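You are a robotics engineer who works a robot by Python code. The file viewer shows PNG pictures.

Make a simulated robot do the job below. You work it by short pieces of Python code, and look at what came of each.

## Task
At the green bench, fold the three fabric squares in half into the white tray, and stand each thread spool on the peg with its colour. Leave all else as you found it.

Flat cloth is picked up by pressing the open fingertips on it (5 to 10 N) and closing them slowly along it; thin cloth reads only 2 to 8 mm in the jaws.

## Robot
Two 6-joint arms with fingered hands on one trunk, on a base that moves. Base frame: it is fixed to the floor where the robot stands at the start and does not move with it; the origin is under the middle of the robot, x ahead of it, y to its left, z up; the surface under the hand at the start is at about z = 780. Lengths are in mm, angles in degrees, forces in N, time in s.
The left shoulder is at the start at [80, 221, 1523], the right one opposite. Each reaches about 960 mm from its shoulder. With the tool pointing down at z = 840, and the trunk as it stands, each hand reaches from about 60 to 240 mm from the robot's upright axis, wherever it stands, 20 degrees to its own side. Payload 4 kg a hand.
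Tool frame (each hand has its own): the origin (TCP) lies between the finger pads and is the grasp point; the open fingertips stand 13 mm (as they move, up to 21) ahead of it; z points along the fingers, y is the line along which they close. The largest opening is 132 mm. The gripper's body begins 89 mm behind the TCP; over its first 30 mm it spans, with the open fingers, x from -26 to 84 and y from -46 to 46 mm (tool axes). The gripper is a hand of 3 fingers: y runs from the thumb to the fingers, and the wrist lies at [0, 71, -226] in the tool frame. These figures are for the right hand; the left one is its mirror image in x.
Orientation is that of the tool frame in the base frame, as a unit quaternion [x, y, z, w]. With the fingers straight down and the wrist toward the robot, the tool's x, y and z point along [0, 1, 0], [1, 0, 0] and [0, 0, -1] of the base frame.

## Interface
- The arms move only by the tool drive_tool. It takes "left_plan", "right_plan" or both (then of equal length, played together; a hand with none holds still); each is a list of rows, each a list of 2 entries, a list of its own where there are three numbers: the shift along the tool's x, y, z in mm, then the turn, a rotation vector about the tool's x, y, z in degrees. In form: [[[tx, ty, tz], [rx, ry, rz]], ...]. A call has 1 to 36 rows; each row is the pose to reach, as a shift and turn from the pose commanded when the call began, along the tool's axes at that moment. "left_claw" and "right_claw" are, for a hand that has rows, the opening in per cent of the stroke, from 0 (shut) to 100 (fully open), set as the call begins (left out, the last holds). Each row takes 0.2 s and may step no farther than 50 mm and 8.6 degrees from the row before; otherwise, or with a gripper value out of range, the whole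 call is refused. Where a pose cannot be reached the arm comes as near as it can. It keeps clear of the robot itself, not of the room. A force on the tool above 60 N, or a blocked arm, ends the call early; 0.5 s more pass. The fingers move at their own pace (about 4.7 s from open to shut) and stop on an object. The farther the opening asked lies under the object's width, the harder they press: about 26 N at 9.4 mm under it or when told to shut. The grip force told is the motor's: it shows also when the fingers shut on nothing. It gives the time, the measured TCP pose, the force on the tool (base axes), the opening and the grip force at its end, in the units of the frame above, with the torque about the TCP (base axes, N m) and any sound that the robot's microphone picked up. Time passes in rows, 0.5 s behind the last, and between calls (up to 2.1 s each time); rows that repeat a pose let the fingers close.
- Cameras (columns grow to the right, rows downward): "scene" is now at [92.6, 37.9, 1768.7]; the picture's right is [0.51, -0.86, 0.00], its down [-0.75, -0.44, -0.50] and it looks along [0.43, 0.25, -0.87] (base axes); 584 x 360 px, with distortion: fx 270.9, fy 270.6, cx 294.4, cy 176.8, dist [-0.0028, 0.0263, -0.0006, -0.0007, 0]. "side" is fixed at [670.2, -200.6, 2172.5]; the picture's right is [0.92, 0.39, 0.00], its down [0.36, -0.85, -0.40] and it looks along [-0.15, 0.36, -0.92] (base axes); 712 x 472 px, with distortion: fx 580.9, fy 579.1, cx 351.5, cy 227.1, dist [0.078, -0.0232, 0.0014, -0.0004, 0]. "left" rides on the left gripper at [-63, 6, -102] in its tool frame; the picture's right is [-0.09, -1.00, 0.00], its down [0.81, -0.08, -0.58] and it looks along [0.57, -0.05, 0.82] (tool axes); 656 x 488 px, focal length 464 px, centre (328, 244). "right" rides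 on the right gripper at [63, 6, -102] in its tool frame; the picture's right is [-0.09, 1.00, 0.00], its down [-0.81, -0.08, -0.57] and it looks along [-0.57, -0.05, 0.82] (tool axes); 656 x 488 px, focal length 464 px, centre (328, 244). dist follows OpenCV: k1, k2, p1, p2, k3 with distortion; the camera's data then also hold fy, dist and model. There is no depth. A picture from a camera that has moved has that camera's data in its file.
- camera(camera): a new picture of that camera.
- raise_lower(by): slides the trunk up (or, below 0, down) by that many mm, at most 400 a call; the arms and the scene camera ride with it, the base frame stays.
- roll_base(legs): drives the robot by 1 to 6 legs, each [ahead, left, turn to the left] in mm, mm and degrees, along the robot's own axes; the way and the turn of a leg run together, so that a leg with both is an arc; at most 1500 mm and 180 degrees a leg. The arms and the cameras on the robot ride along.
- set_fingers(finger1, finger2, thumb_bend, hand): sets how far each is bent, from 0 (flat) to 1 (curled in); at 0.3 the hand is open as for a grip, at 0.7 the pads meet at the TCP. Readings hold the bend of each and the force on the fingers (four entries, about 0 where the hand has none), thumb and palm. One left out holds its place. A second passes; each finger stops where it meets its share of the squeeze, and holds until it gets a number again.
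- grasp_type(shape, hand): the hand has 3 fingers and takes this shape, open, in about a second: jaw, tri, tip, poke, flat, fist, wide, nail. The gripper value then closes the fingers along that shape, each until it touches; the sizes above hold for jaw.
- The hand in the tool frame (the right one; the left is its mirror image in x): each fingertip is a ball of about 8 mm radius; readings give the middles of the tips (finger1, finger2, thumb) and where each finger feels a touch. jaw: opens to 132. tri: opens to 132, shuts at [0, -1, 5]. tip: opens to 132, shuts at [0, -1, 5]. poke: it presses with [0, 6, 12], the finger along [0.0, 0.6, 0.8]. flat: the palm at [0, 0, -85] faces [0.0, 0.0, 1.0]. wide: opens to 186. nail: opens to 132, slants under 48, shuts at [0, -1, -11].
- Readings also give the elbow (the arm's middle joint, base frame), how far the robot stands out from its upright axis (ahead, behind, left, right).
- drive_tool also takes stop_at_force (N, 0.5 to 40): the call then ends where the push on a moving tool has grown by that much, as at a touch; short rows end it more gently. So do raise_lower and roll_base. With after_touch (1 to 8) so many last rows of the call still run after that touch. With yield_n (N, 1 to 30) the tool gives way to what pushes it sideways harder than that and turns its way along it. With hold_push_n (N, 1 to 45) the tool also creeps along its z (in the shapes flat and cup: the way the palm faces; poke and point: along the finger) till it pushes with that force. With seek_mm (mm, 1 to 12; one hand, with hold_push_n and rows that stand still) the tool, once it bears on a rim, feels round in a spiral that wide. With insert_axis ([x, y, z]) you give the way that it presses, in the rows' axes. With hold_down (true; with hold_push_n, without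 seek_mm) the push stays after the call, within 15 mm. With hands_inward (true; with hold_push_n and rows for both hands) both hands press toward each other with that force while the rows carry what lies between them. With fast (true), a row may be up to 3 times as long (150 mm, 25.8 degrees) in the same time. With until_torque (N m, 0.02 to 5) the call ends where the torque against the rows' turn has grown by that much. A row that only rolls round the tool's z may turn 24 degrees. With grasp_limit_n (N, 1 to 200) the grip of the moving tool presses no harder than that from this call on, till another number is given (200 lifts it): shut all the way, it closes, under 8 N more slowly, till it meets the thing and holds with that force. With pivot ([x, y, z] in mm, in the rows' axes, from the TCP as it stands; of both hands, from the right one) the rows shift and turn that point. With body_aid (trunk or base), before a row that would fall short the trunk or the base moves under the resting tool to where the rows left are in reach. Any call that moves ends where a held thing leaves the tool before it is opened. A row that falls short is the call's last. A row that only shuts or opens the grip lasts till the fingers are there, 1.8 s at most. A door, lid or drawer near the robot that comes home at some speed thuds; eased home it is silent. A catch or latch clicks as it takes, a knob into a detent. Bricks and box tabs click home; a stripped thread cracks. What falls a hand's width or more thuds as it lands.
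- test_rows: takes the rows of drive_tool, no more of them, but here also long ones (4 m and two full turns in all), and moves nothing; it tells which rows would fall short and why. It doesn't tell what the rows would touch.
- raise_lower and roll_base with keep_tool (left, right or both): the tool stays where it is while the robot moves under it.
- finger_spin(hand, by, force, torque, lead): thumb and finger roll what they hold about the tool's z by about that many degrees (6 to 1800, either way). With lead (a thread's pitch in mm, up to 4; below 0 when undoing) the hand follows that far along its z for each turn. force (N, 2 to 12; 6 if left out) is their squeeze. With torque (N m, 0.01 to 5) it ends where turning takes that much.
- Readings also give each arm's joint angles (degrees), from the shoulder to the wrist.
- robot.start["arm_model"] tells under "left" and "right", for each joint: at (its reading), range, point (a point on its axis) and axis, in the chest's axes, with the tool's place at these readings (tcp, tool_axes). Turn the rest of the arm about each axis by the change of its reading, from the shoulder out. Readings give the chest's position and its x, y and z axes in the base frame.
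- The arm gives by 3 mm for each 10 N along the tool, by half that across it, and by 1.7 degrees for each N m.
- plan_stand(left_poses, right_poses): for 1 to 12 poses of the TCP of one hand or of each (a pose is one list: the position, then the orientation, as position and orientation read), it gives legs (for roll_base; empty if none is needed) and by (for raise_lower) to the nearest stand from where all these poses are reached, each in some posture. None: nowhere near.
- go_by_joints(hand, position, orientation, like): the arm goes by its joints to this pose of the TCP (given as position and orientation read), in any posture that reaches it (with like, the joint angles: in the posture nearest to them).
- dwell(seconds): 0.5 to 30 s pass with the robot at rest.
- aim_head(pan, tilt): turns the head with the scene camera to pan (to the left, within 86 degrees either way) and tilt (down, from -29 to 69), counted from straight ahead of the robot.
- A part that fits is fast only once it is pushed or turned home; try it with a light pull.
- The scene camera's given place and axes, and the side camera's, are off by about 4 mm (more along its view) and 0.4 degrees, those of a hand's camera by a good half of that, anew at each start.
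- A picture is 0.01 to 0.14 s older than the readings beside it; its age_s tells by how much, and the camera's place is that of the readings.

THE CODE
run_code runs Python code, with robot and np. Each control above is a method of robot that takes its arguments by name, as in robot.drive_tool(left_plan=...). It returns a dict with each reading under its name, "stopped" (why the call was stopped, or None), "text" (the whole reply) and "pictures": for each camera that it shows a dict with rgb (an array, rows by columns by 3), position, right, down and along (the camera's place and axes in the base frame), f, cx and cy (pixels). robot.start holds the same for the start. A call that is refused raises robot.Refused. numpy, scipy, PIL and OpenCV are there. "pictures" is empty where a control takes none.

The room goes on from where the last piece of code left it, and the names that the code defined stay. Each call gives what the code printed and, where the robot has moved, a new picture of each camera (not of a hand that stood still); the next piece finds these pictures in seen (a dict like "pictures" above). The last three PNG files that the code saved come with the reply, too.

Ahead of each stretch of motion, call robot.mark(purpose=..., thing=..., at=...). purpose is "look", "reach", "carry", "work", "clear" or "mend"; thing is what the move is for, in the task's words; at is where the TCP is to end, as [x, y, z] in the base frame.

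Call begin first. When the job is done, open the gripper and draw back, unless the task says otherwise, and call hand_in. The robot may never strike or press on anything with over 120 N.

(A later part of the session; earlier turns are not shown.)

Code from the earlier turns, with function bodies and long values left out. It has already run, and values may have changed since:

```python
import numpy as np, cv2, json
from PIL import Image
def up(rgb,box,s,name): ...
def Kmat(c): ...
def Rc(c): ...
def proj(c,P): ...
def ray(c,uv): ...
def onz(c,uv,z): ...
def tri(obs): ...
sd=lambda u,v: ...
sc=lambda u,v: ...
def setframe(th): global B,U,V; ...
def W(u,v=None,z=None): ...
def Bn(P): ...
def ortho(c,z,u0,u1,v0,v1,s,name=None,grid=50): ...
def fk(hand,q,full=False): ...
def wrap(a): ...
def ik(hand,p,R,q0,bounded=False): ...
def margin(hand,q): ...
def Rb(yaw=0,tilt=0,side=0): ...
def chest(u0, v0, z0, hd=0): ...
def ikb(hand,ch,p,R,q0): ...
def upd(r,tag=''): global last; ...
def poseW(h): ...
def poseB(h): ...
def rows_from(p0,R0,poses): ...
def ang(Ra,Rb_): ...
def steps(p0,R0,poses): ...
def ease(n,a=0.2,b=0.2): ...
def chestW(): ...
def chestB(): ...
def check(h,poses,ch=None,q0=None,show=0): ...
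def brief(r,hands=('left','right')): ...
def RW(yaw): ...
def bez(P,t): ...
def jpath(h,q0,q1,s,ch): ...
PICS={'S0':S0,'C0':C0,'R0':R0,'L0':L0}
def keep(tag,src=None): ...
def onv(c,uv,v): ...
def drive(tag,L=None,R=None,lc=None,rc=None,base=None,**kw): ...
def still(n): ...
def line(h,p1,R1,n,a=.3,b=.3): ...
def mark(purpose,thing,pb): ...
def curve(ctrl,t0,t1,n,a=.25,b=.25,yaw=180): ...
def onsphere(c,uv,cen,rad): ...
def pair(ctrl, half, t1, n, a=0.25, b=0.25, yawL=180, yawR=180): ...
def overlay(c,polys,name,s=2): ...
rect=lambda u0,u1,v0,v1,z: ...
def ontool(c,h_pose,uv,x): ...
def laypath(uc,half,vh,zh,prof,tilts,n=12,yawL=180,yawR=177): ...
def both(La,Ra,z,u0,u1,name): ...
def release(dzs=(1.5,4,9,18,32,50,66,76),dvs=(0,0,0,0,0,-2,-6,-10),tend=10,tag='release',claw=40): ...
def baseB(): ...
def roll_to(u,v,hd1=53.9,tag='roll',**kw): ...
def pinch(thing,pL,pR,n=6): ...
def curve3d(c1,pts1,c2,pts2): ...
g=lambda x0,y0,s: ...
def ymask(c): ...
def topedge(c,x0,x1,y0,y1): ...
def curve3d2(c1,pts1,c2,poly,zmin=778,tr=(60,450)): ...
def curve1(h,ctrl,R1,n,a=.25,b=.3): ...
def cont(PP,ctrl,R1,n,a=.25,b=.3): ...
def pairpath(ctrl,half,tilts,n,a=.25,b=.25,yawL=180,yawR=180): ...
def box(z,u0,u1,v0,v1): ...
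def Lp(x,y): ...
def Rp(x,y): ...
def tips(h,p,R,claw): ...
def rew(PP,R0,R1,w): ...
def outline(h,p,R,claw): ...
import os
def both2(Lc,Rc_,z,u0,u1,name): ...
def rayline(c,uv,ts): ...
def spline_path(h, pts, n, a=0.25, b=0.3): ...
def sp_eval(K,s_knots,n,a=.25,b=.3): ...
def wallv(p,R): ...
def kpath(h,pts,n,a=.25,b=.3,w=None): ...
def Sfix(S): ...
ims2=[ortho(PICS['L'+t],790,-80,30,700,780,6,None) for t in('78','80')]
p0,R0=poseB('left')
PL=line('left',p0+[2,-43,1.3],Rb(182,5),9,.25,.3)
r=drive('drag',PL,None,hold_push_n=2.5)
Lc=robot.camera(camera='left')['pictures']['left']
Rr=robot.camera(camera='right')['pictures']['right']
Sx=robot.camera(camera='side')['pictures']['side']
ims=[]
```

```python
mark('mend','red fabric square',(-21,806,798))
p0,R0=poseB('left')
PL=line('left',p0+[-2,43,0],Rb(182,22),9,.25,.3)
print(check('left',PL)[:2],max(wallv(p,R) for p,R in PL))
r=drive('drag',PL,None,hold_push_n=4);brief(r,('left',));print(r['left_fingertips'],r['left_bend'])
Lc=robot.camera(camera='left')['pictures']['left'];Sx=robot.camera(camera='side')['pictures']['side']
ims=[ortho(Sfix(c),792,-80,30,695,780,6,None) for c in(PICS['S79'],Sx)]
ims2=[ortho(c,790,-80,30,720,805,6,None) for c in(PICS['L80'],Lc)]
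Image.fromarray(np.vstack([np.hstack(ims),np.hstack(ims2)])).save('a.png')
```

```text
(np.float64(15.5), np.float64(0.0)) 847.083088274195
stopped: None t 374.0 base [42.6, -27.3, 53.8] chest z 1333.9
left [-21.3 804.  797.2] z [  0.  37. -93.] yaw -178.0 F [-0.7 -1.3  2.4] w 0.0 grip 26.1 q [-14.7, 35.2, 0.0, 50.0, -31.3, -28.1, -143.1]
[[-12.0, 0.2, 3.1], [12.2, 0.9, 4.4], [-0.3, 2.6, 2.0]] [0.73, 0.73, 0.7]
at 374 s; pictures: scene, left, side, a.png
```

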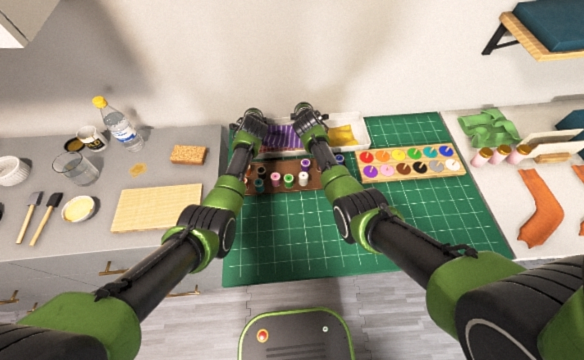

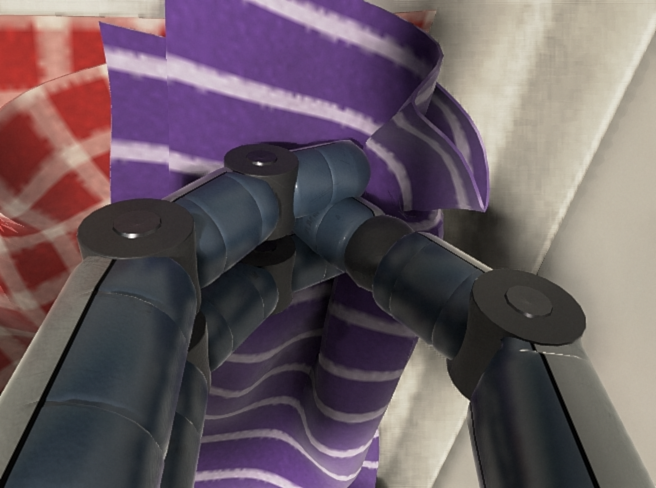

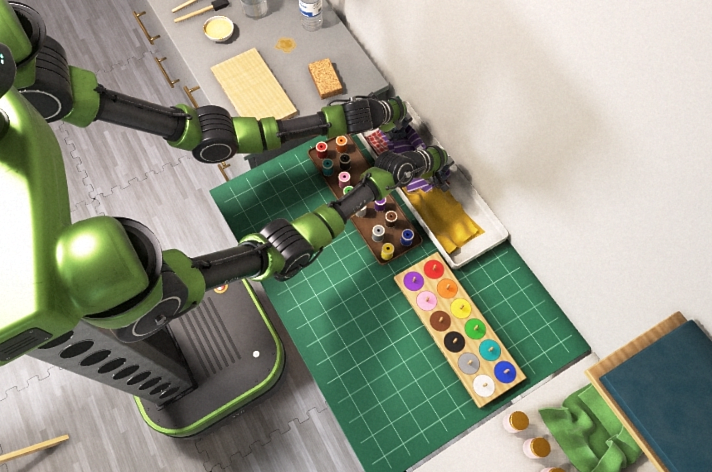

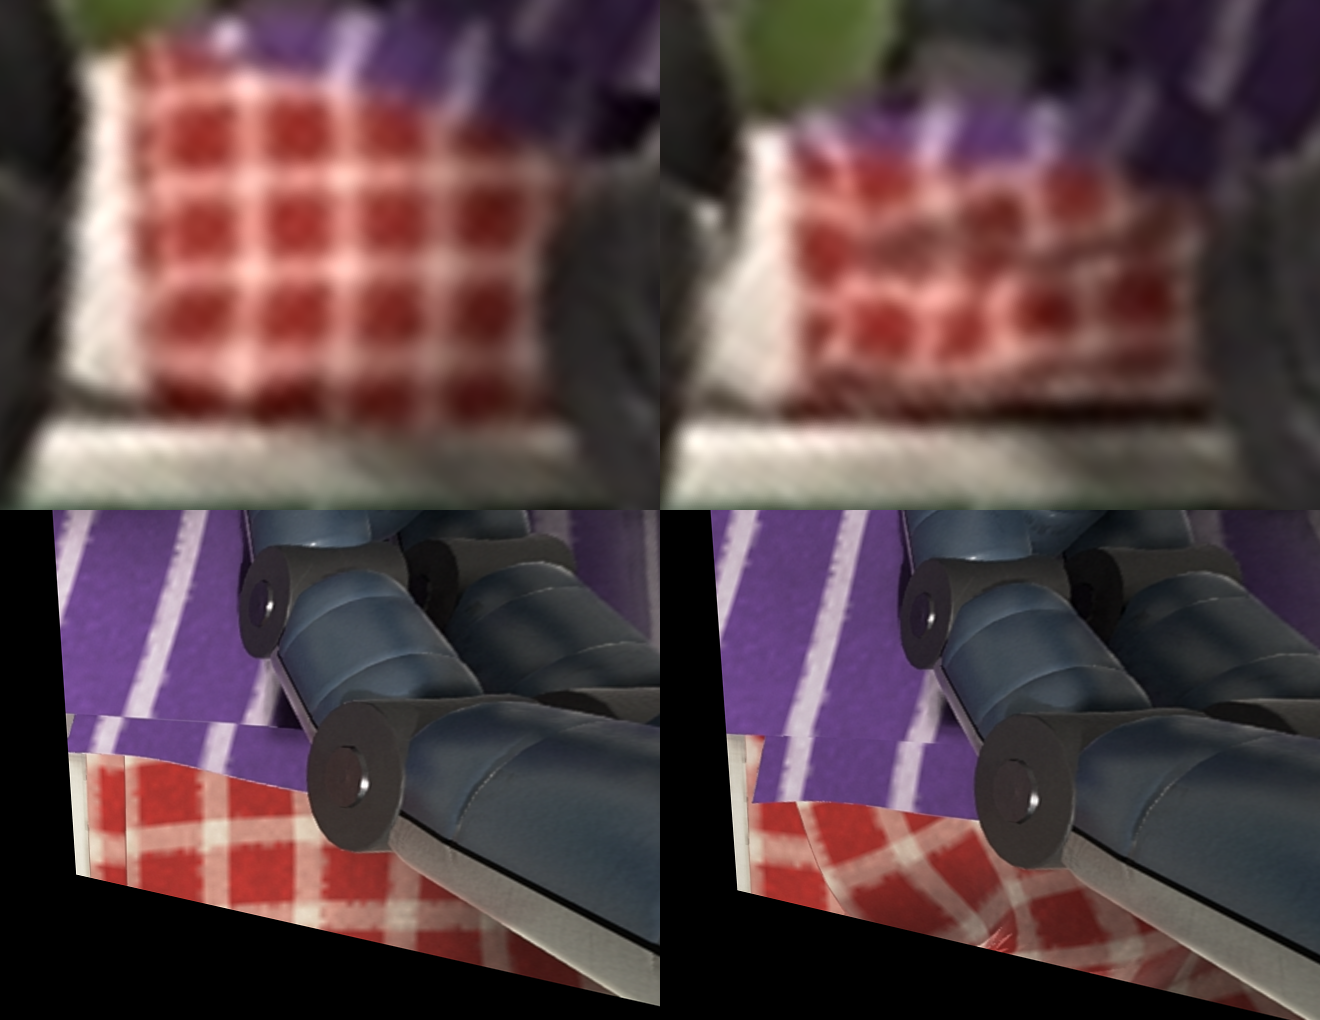

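```python
mark('look','fabric squares in the white tray',(148,770,875))
PP={}
for h,yw in(('left',182),('right',179)):
    p0,R0=poseB(h);t0=np.degrees(np.arctan2(R0[1,2],-R0[2,2]))
    PP[h]=kpath(h,[(p0[0],p0[1]-1,p0[2]+14,yw,t0),(p0[0],p0[1]-10,p0[2]+45,yw,t0-6),(p0[0],768,876,yw,4)],9,.35,.3)
print(max(wallv(p,R) for p,R in PP['right']))
r=drive('up',PP['left'],PP['right']);brief(r)
Lc=robot.camera(camera='left')['pictures']['left'];Rr=robot.camera(camera='right')['pictures']['right']
both2(Lc,Rr,793,-110,230,'c.png')
```

```text
856.6041458360646
stopped: None t 376.9 base [42.6, -27.3, 53.8] chest z 1333.9
left [-21.2 768.6 874.3] z [  -0.    7. -100.] yaw -178.0 F [ 0.6 -0.1 -0.8] w 0.0 grip 3.0 q [-14.2, 39.4, 0.0, 61.7, -13.2, -58.8, -161.2]
right [148.3 768.3 875.8] z [   0.    7. -100.] yaw 179.0 F [ 0.4  0.2 -0.2] w 0.0 grip 3.2 q [-12.1, 38.4, 0.0, 63.8, -10.5, -59.2, -165.2]
at 377 s; pictures: scene, right, left, side, c.png
```

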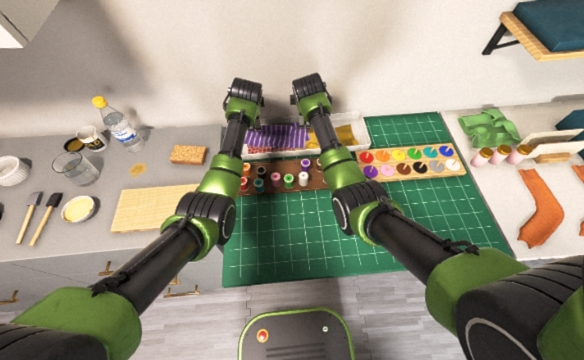

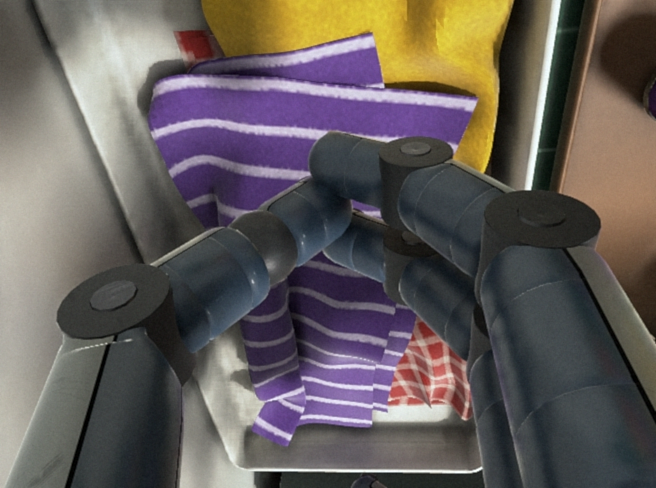

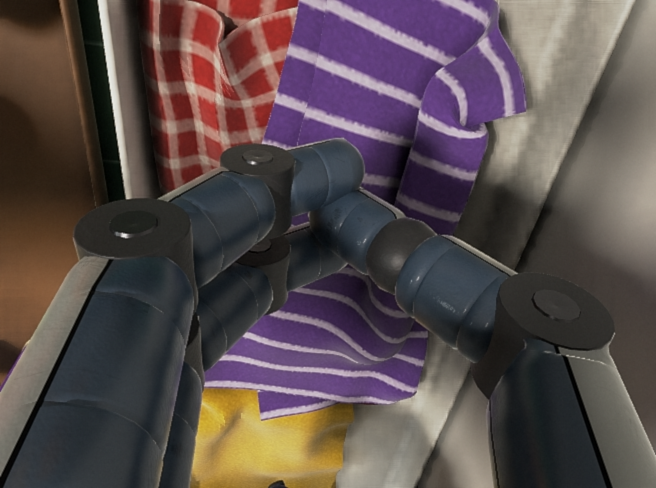

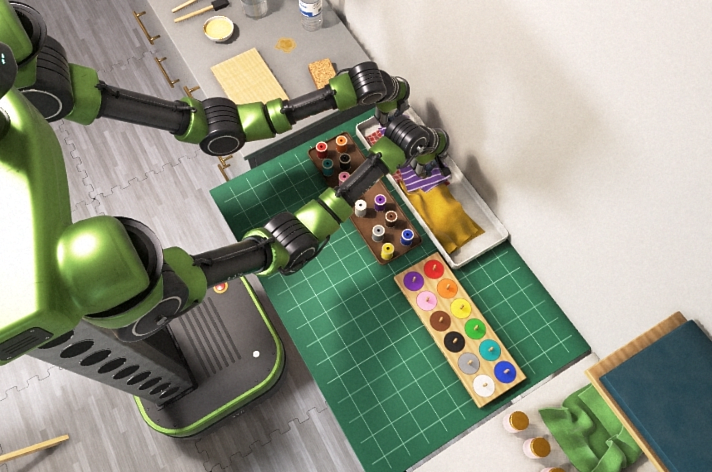

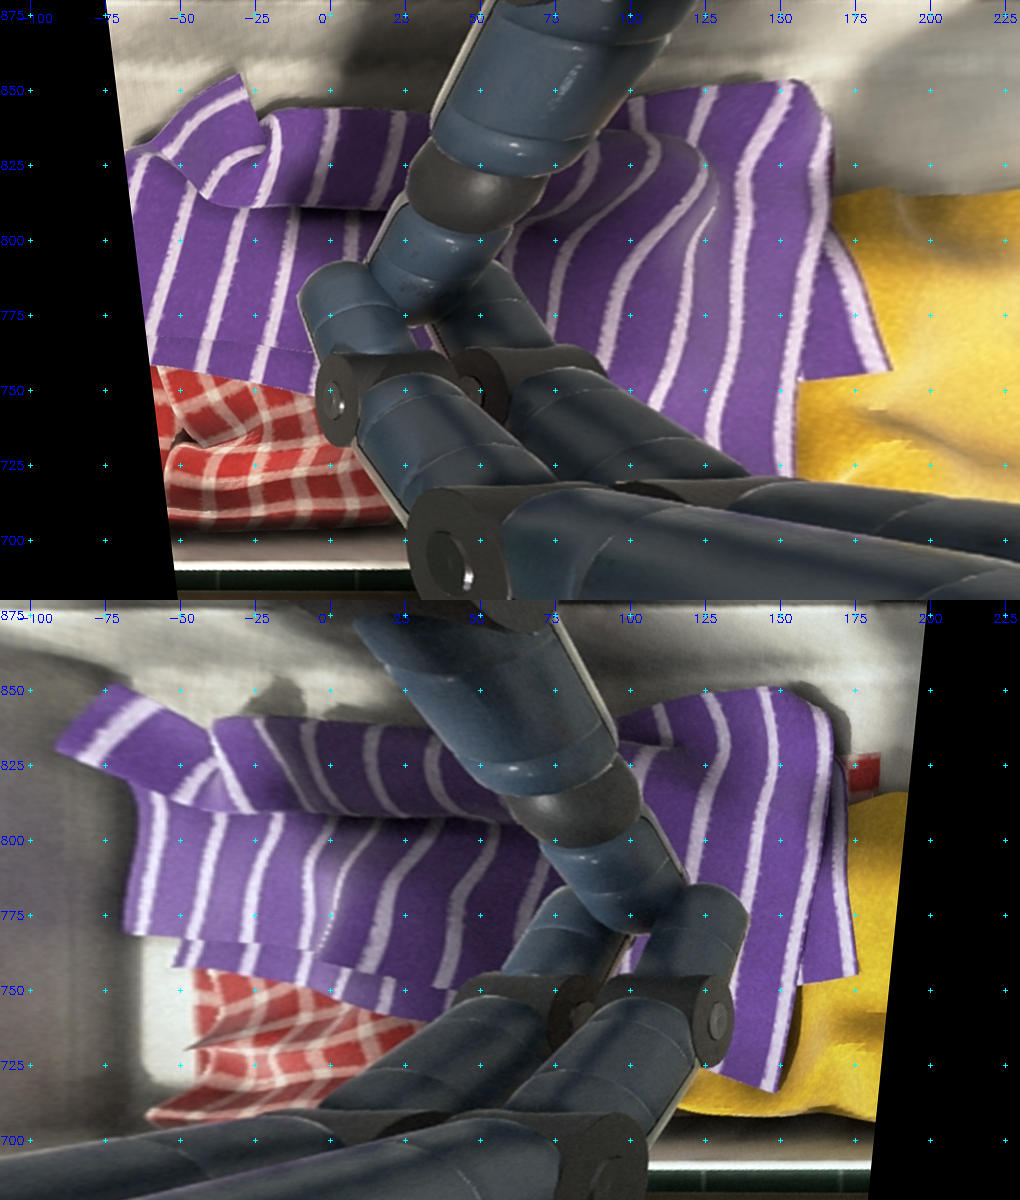

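```python
keep('82')
up(seen['left']['rgb'],(380,0,560,260),4,'a.png')
up(seen['right']['rgb'],(220,300,480,470),4,'b.png')
ortho(seen['scene'],800,-110,230,680,880,3,'c.png');
```

```text
at 377 s; pictures: a.png, b.png, c.png
```

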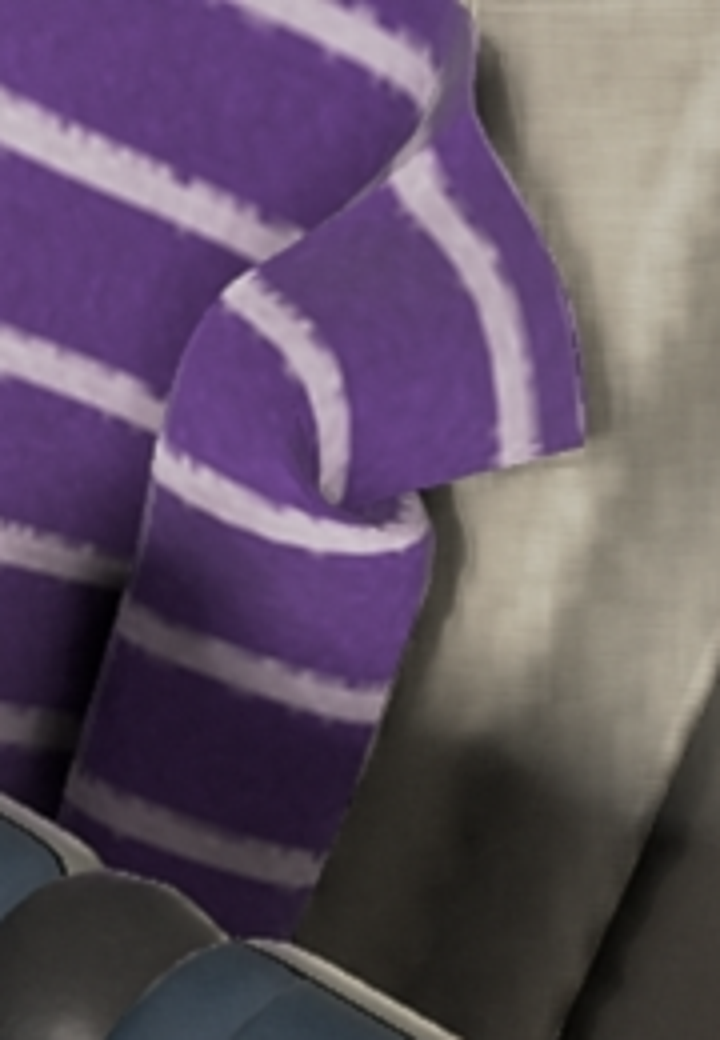

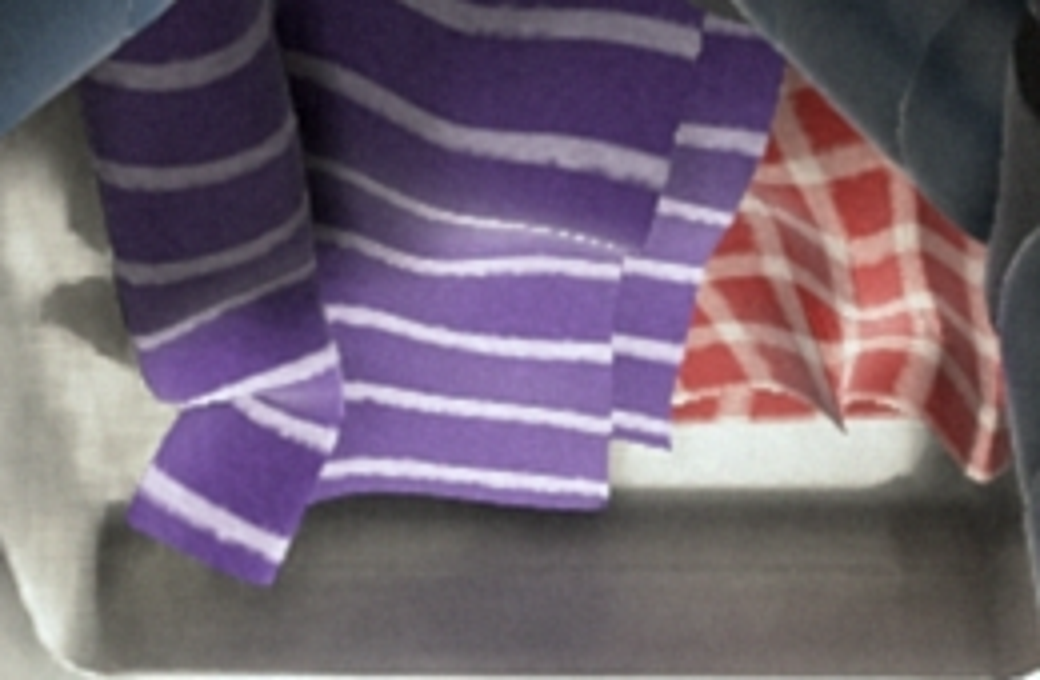

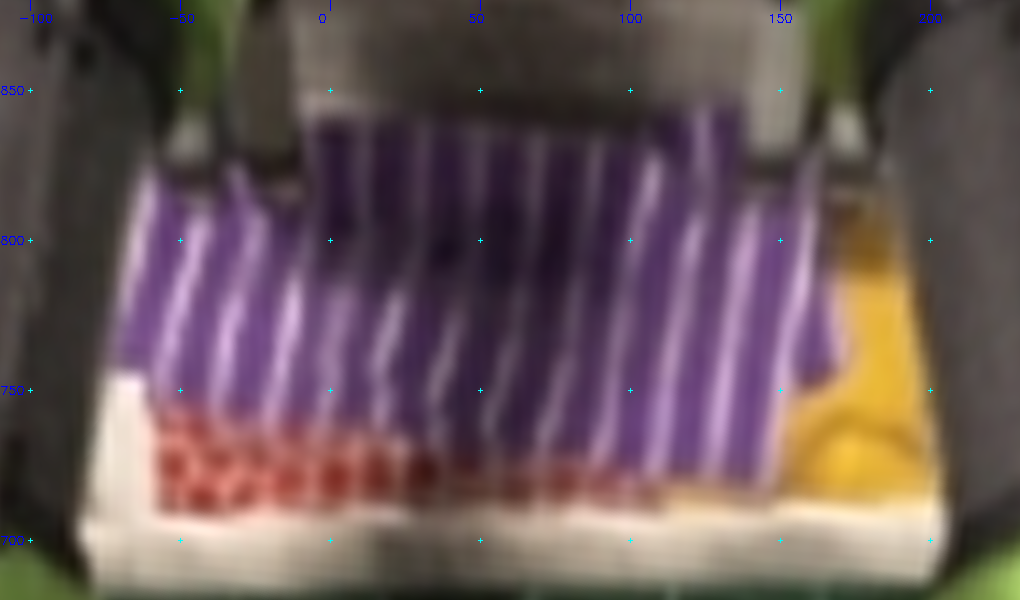

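```python
def Lfix(c):
    L2=dict(c);L2['position']=c['position']+W([2.5,-3,0]);return L2
L2=Lfix(seen['left']);Rr=seen['right']
lp=lambda x,y:(380+x/4,y/4); rp=lambda x,y:(220+x/4,300+y/4)
for nm,a,b in(('tip',lp(584,446),rp(130,523)),('stripe1 tip',lp(520,460),rp(146,478)),('stripe2 end',lp(335,500),rp(238,400)),('stripe2 base',lp(235,290),rp(335,437)),('stripe3 front',lp(158,455),rp(337,352)),('stripe3 back',lp(425,520),rp(178,406)),('stripe4 front',lp(122,620),rp(315,268)),('stripe4 back',lp(385,705),rp(138,347)),('stripe5 back',lp(322,870),rp(120,275))):
    P,e=tri([(L2,a),(Rr,b)]);print(nm,Bn(P),e)
```

```text
tip [-35.  838.9 817.7] [array([-0.6, -0.2]), array([-0.3,  0.2])]
stripe1 tip [-31.5 836.5 812.4] [array([0., 0.]), array([ 0., -0.])]
stripe2 end [-23.4 822.7 804.8] [array([-1.6, -0.4]), array([-1. ,  0.4])]
stripe2 base [-40.4 810.1 799.1] [array([0.2, 0. ]), array([ 0.1, -0. ])]
stripe3 front [-23.1 807.6 796.2] [array([0.3, 0.1]), array([ 0.2, -0.1])]
stripe3 back [-22.8 831.7 806.2] [array([-1.7, -0.4]), array([-1. ,  0.4])]
stripe4 front [ -4.7 808.5 795.2] [array([0.3, 0.1]), array([ 0.2, -0.1])]
stripe4 back [ -4.3 833.  809.5] [array([-0.4, -0.1]), array([-0.3,  0.1])]
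stripe5 back [ 14.4 831.2 811.9] [array([-0.3, -0.1]), array([-0.2,  0.1])]
at 377 s; pictures: none, as the robot has not moved
```

```python
mark('mend','purple fabric square',(-8,819,806))
PL=kpath('left',[(-12,800,858,182,17),(-8,819,834,182,26),(-8,821,815,182,26)],10,.25,.35)
print(check('left',PL)[:2],max(wallv(p,R) for p,R in PL))
r=drive('down',PL,None,27);brief(r,('left',));print(r['left_fingertips'])
```

```text
(np.float64(11.1), np.float64(0.0)) 855.8157263409987
stopped: None t 379.4 base [42.6, -27.3, 53.8] chest z 1333.9
left [ -8.7 821.7 815. ] z [  0.  44. -90.] yaw -177.5 F [-1.2  0.1 -0.4] w 35.4 grip 0.0 q [-15.9, 36.6, 0.0, 48.7, -39.7, -25.6, -134.8]
[[-12.1, 26.1, 5.1], [11.6, 25.4, 5.6], [-0.2, -26.9, 3.4]]
at 379 s; pictures: scene, left, side
```

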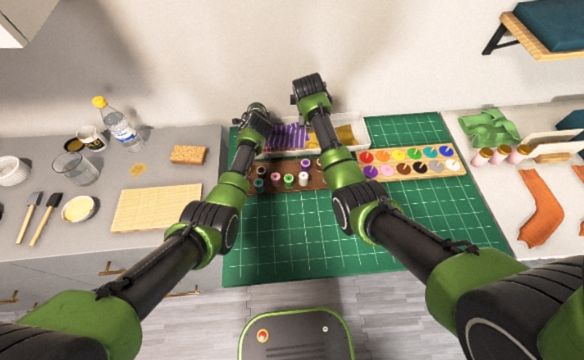

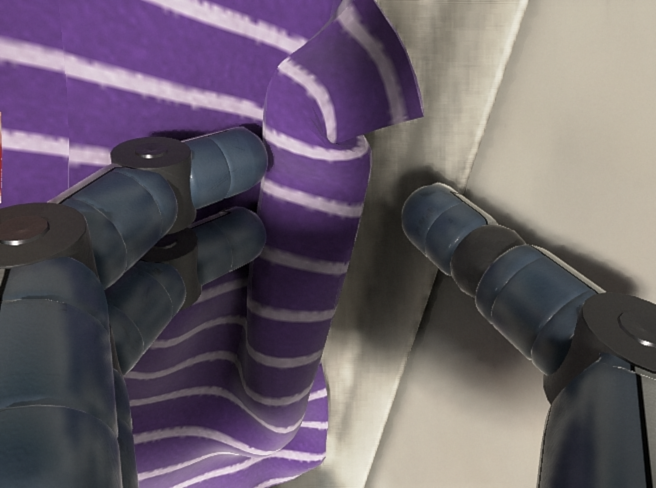

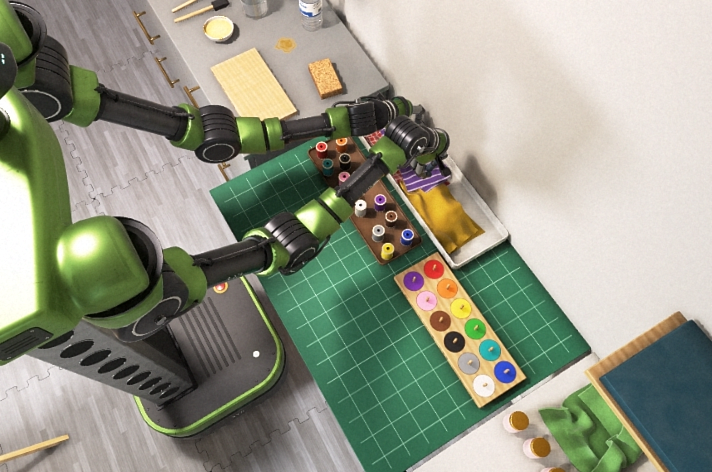

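```python
PL=[(np.array([-8.5,v,z]),Rb(182,t)) for v,z,t in((820,812.5,24),(818,810,21),(816,807.5,18),(814,805.8,16),(813,804.8,15))]
PL+= [PL[-1]]*5
mark('mend','purple fabric square',(-8.5,813,805))
r=drive('pinch',PL,None,0);brief(r,('left',));print(r['left_fingertips'])
```

```text
stopped: None t 381.8 base [42.6, -27.3, 53.8] chest z 1333.9
left [ -7.8 812.9 805.6] z [ -0.  26. -96.] yaw -178.1 F [-0.5  0.   0.6] w 0.0 grip 25.8 q [-15.4, 42.5, 0.0, 41.1, -26.9, -32.3, -146.6]
[[-12.8, 3.9, 6.1], [12.7, 6.0, 6.2], [0.6, -3.8, 5.3]]
at 382 s; pictures: scene, left, side
```

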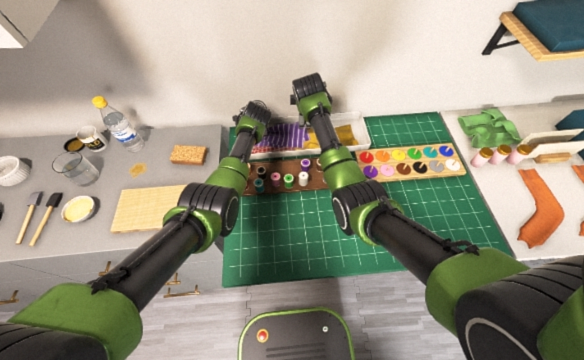

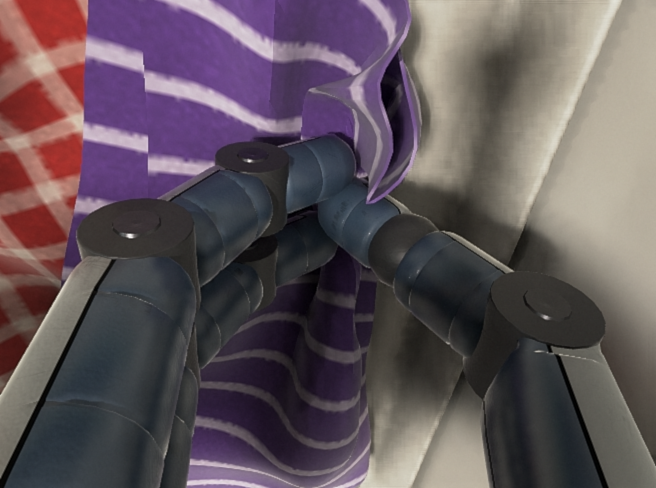

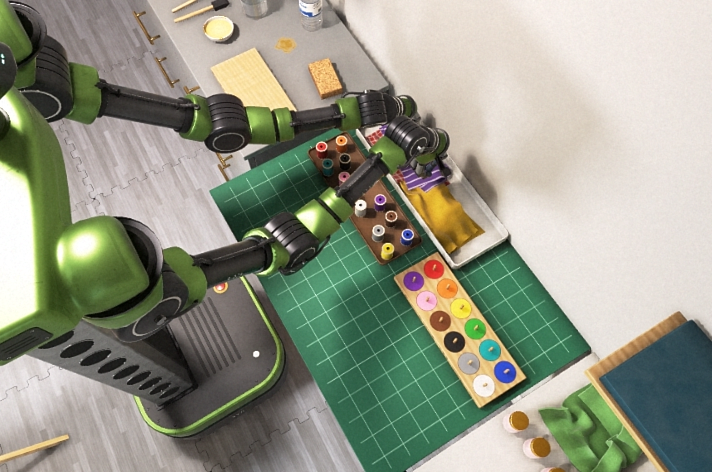

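```python
PL=kpath('left',[(-8,810,825,182,13),(-10,795,858,182,7),(-12,785,876,182,4)],8,.4,.3)
mark('mend','purple fabric square',(-12,785,876))
r=drive('lift',PL,None);brief(r,('left',));print(r['left_fingertips'])
Rr=robot.camera(camera='right')['pictures']['right'];Image.fromarray(Rr['rgb']).save('a.png')
```

```text
stopped: None t 383.9 base [42.6, -27.3, 53.8] chest z 1333.9
left [-12.6 784.9 875.8] z [   1.    6. -100.] yaw -178.0 F [ 0.2 -0.5  0. ] w 0.0 grip 26.0 q [-14.5, 43.4, 0.0, 54.9, -13.4, -56.4, -160.2]
[[-12.8, 3.9, 6.1], [12.2, 4.9, 6.2], [-0.3, -3.7, 3.8]]
at 384 s; pictures: scene, left, side, a.png
```

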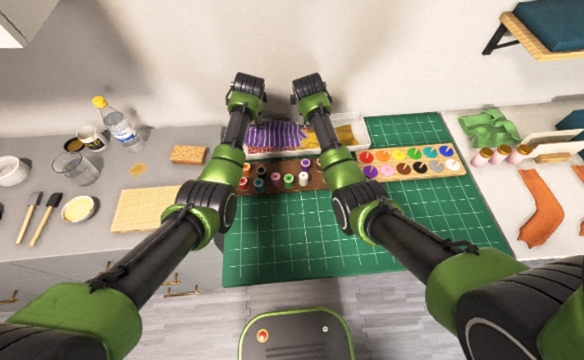

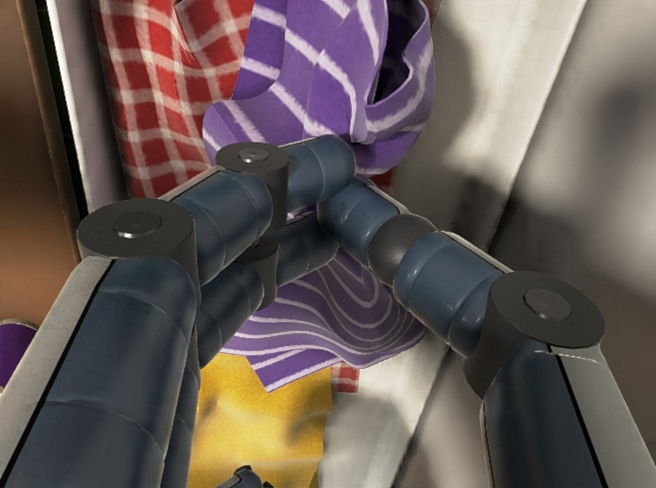

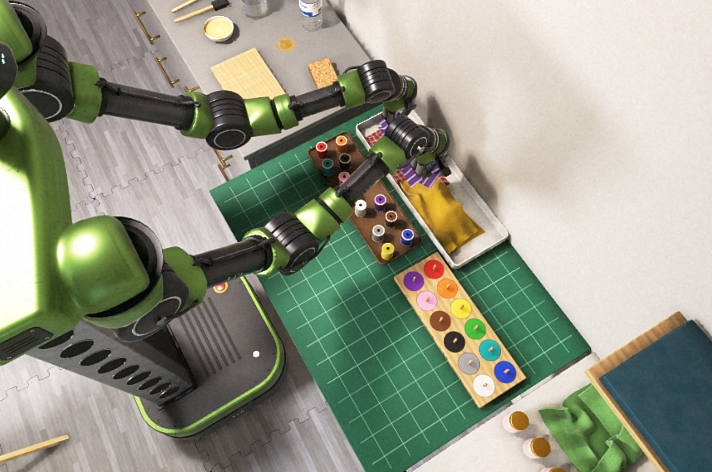

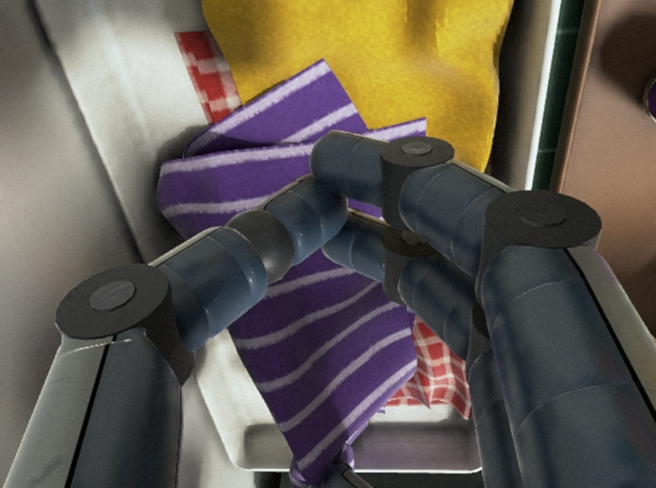

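```python
PL=kpath('left',[(-5,778,930,182,9),(5,765,1010,182,19),(5,755,1075,182,28)],13,.3,.3)
PR=kpath('right',[(165,760,885,178,5),(185,752,900,176,8)],13,.3,.3)
print(check('left',PL)[:2],check('right',PR)[:2],max(wallv(p,R) for p,R in PL))
mark('mend','purple fabric square',(5,755,1075))
r=drive('lift',PL,PR,None,45);brief(r);print(r['left_fingertips'])
```

```text
(np.float64(10.1), np.float64(0.0)) (np.float64(6.0), np.float64(0.0)) 847.7946159877556
stopped: None t 387.1 base [42.6, -27.3, 53.8] chest z 1333.9
left [   5.2  753.9 1074.7] z [ -0.  47. -88.] yaw -177.7 F [-1.1  0.  -1.4] w 0.0 grip 26.4 q [-19.6, 34.4, 0.0, 96.9, -21.4, -66.2, -161.8]
right [185.2 751.9 900. ] z [  0.  14. -99.] yaw 176.1 F [-1.  -0.6 -0.2] w 59.1 grip 0.0 q [-9.5, 32.4, 0.0, 77.1, -10.8, -62.4, -165.7]
[[-12.8, 3.9, 6.1], [12.2, 4.9, 6.2], [0.3, -3.1, 4.4]]
at 387 s; pictures: scene, right, left, side
```

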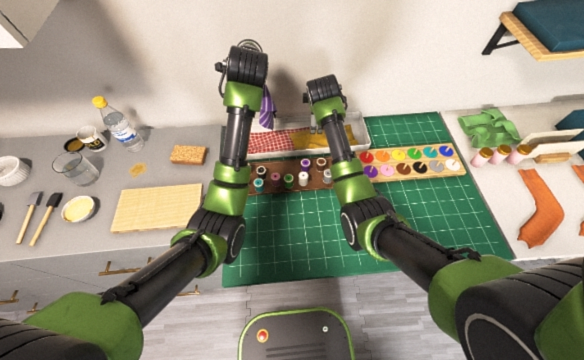

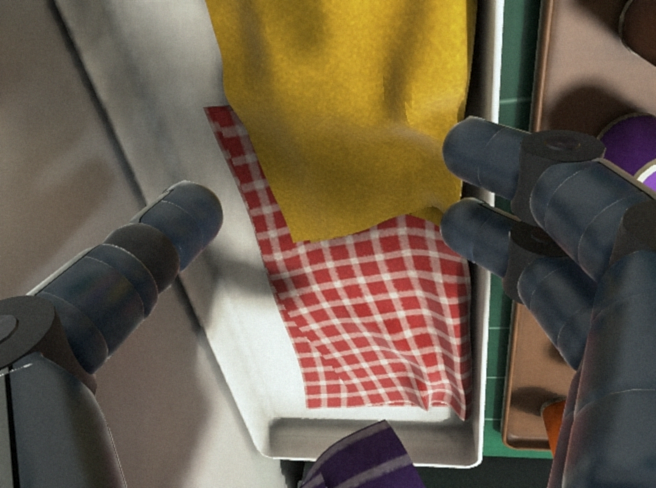

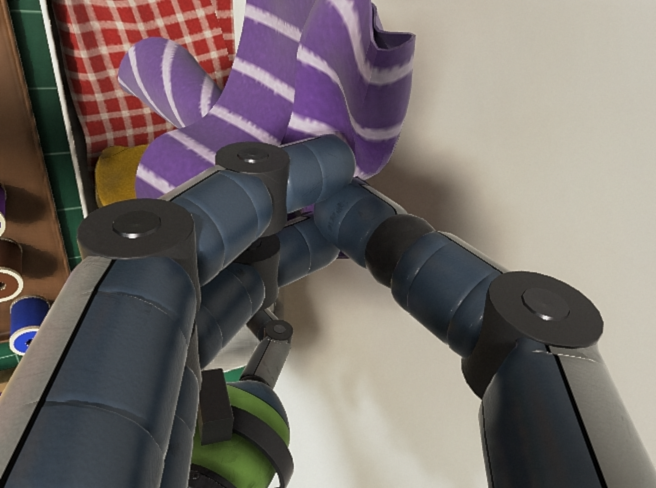

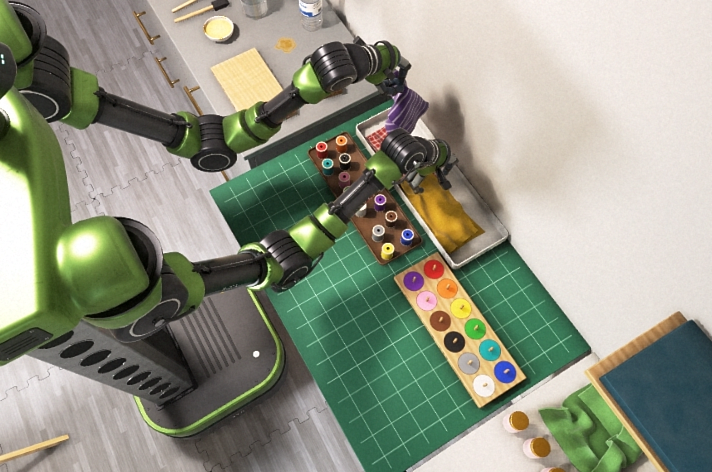

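```python
keep('83')
ortho(seen['right'],788,-110,230,680,880,3,'a.png',grid=25)
up(seen['side']['rgb'],(355,50,465,170),8,'b.png')
up(seen['scene']['rgb'],(225,60,345,170),9,'c.png')
```

```text
at 387 s; pictures: a.png, b.png, c.png
```

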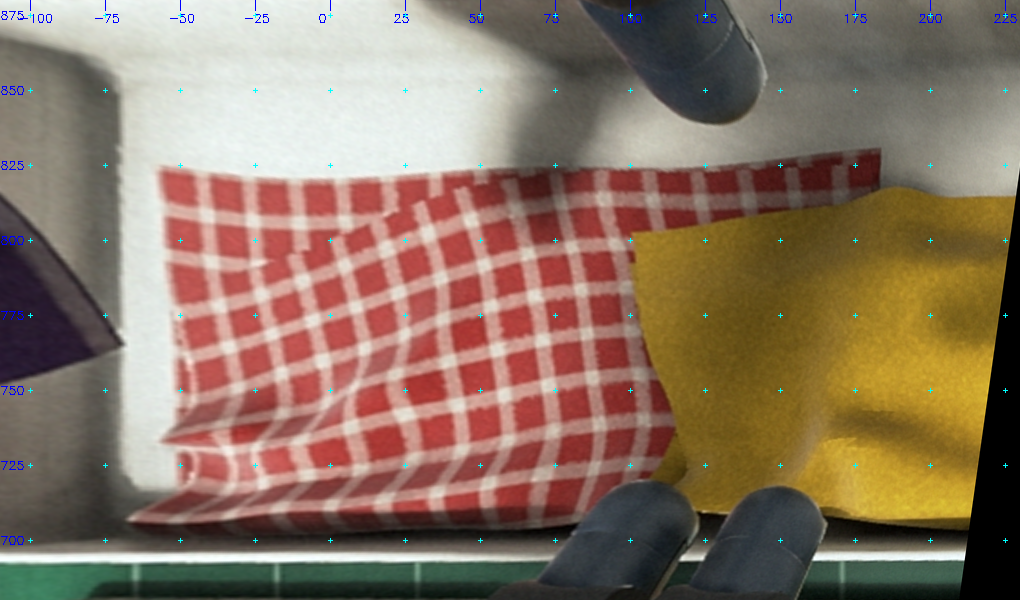

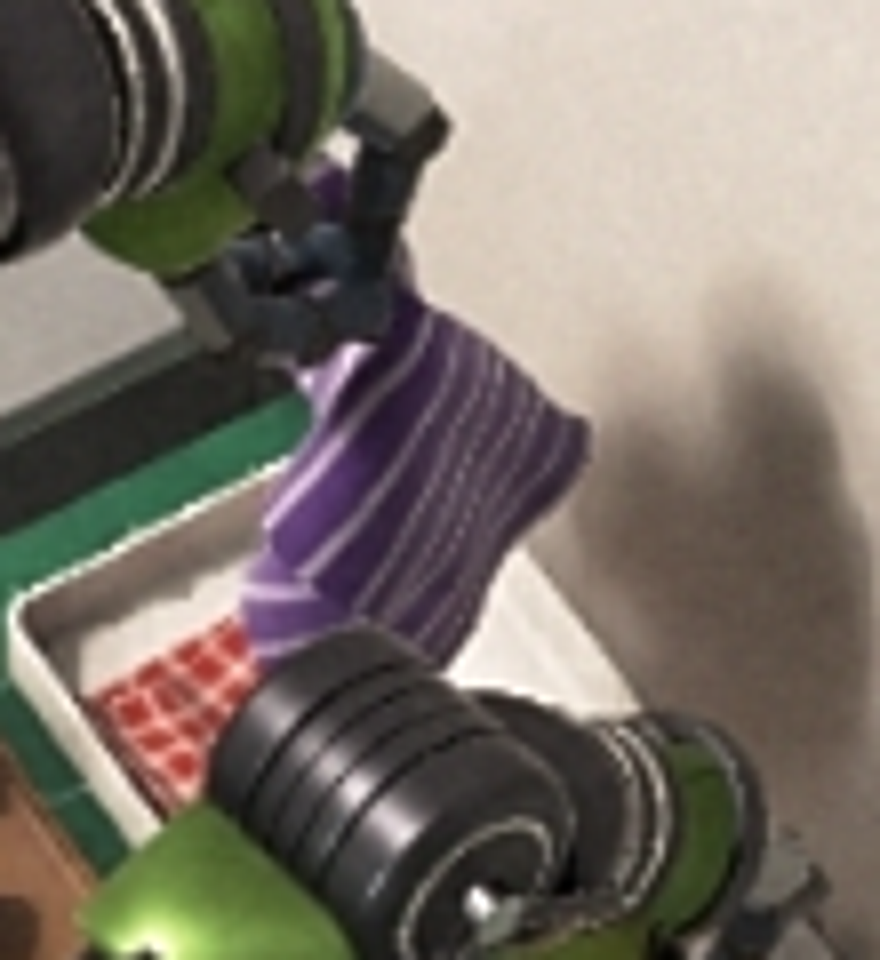

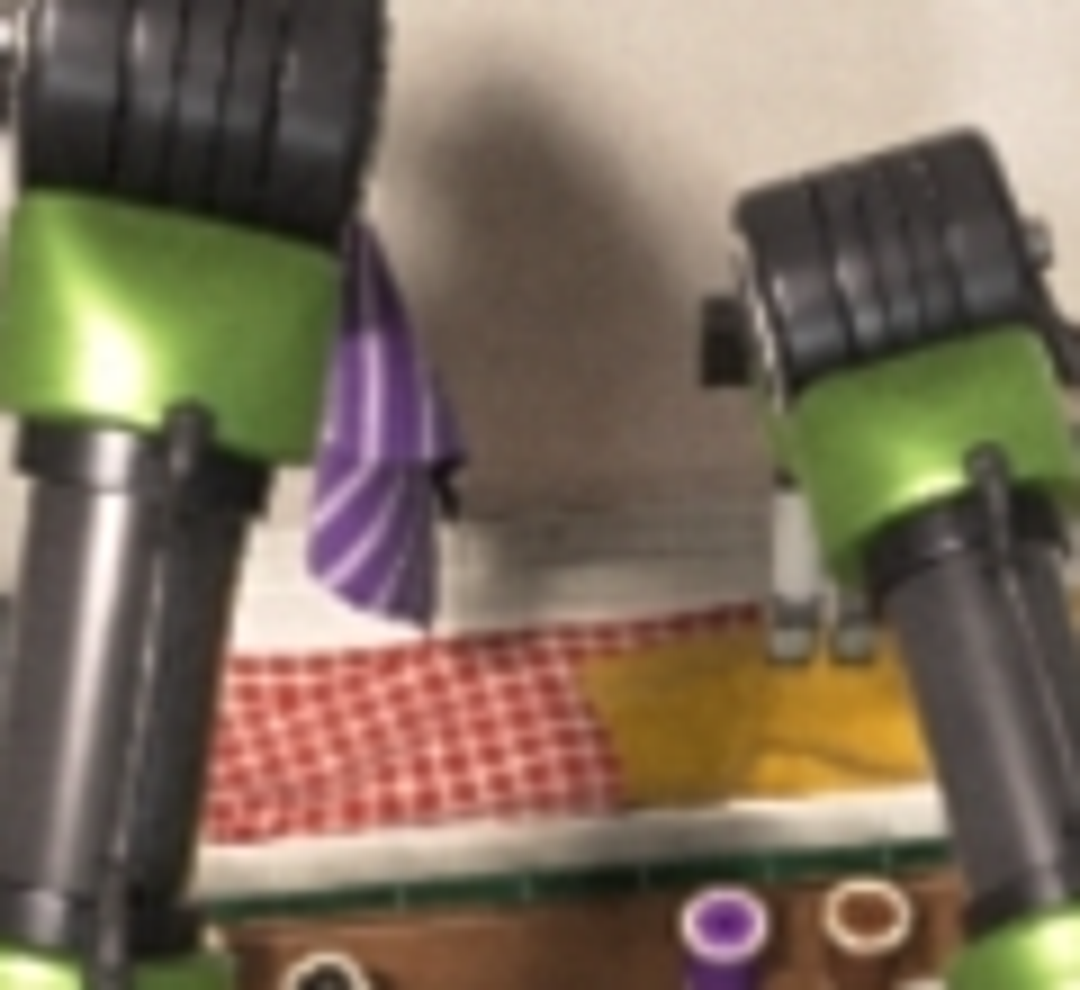

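```python
P,e=tri([(seen['right'],(386,421)),(seen['scene'],(272.5,129.5))]);print('lowest',Bn(P),e)
PL=kpath('left',[(0,700,1092,182,29),(-15,560,1092,182,30),(-25,450,1075,182,30)],14,.3,.35)
PR=kpath('right',[(186,700,940,176,6),(188,570,965,176,2),(188,470,965,176,0)],14,.3,.35)
cl=check('left',PL);cr=check('right',PR);print(cl[:2],cr[:2],np.round(cl[2][-1]),np.round(cr[2][-1]))
```

```text
lowest [ 39.1 753.6 863.6] [array([-4.1,  4.4]), array([0.3, 0.8])]
(np.float64(-3.8), np.float64(0.0)) (np.float64(4.2), np.float64(0.0)) [ -37.   -1.    0.  151.  -36.  -86. -160.] [ -17.    5.    0.  133.  -13.  -99. -166.]
at 387 s; pictures: none, as the robot has not moved
```

```python
ch=chestB()
for dz in(0,70):
  for v,t in((450,10),(450,20),(480,15),(500,20)):
    PL=kpath('left',[(0,700,1092,182,27),(-15,580,1092,182,t+4),(-25,v,1075,182,t)],14,.3,.35)
    cl=check('left',PL,ch=(ch[0]+[0,0,dz],ch[1]));print(dz,v,t,cl[:2],np.round(cl[2][-1]))
```

```text
0 450 10 (np.float64(2.9), np.float64(0.0)) [ -29.   15.    0.  144.  -25. -111. -168.]
0 450 20 (np.float64(-1.3), np.float64(0.0)) [ -33.    7.    0.  148.  -30.  -99. -165.]
0 480 15 (np.float64(4.5), np.float64(0.0)) [ -28.   14.    0.  142.  -25. -103. -167.]
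0 500 20 (np.float64(5.6), np.float64(0.0)) [ -28.   12.    0.  141.  -25.  -96. -166.]
70 450 10 (np.float64(6.4), np.float64(0.0)) [ -29.    3.    0.  141.  -23.  -97. -161.]
70 450 20 (np.float64(3.3), np.float64(0.0)) [ -33.   -4.    0.  144.  -30.  -85. -157.]
70 480 15 (np.float64(8.8), np.float64(0.0)) [ -28.    3.    0.  138.  -24.  -90. -161.]
70 500 20 (np.float64(10.1), np.float64(0.0)) [ -28.    2.    0.  137.  -25.  -83. -160.]
at 387 s; pictures: none, as the robot has not moved
```

```python
PL=kpath('left',[(0,700,1092,182,27),(-15,590,1092,182,22),(-25,485,1078,182,18)],13,.3,.4)
PR=kpath('right',[(186,700,940,176,6),(188,600,965,176,2),(188,500,965,176,0)],13,.3,.4)
cl=check('left',PL);cr=check('right',PR);print(cl[:2],cr[:2])
mark('mend','purple fabric square',(-25,485,1078))
r=drive('carry',PL,PR);brief(r);print(r['left_fingertips'])
```

```text
(np.float64(4.5), np.float64(0.0)) (np.float64(4.1), np.float64(0.0))
stopped: None t 390.5 base [42.6, -27.3, 53.8] chest z 1333.9
left [ -24.8  485.5 1076.6] z [ -0.  31. -95.] yaw -178.0 F [-0.7  0.4 -1. ] w 0.0 grip 25.4 q [-29.5, 12.4, 0.0, 142.5, -26.5, -99.6, -166.6]
right [187.2 499.7 964.8] z [  -0.   -0. -100.] yaw 176.0 F [-0.1  0.3 -0.4] w 59.1 grip 0.1 q [-15.0, 8.1, 0.0, 128.8, -12.1, -98.0, -167.0]
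[[-12.8, 3.9, 6.1], [12.2, 4.9, 6.2], [0.3, -3.1, 4.4]]
at 391 s; pictures: scene, right, left, side
```

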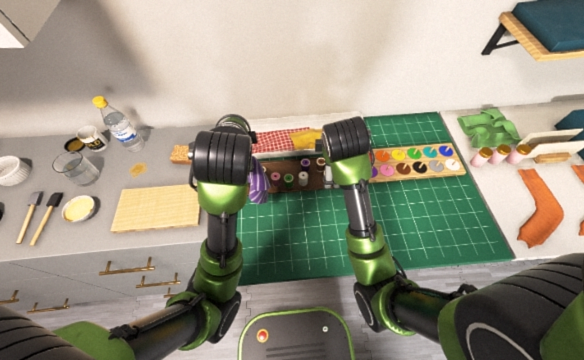

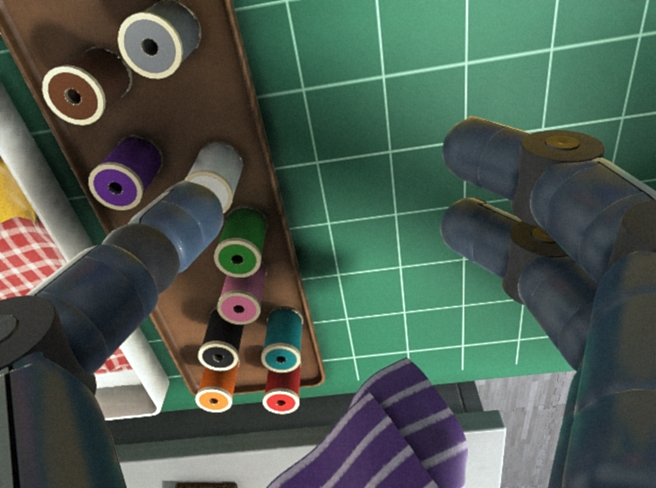

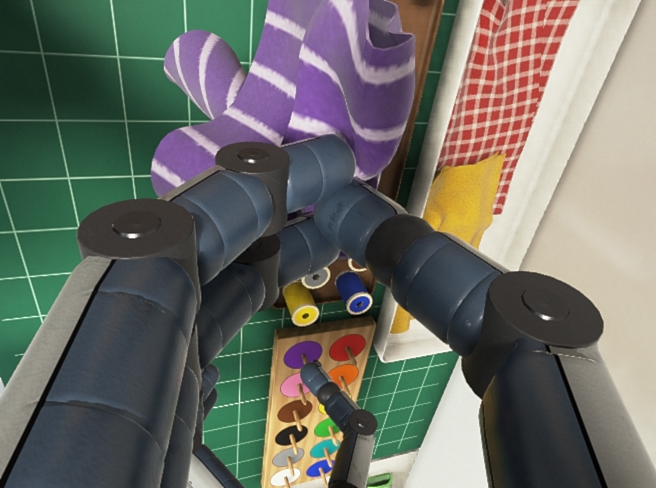

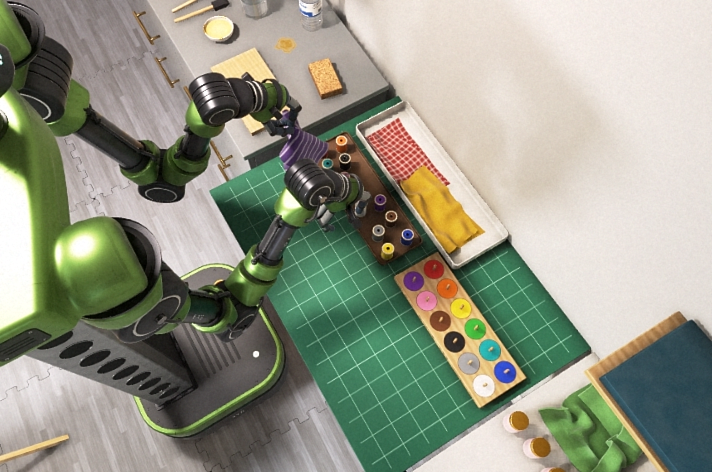

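```python
keep('84')
PL=kpath('left',[(20,460,1052,182,12),(56,442,1014,182,6),(54,438,990,182,5),(5,436,950,182,3),(-50,435,900,182,1),(-78,435,856,183,0)],18,.2,.25,w=[58,55,35,64,74,52])
cl=check('left',PL);print(cl[:2])
mark('mend','purple fabric square',(-78,435,856))
if cl[0]>2 and cl[1]<2:
    r=drive('lay',PL,None);brief(r,('left',));print(r['left_fingertips'])
    Rr=robot.camera(camera='right')['pictures']['right'];Image.fromarray(Rr['rgb']).save('a.png')
    ortho(Rr,783,-150,180,290,570,3,'b.png',grid=25);
```

```text
(np.float64(5.1), np.float64(0.0))
stopped: None t 394.9 base [42.6, -27.3, 53.8] chest z 1333.9
left [-77.9 434.8 856.1] z [   0.    0. -100.] yaw -177.0 F [ 0.6 -0.2  0.1] w 0.0 grip 25.8 q [-18.9, -10.4, 0.0, 127.9, -14.1, -79.6, -160.2]
[[-11.5, 3.1, 5.4], [12.0, 3.9, 5.2], [0.3, -3.1, 4.4]]
at 395 s; pictures: scene, left, side, a.png, b.png
```

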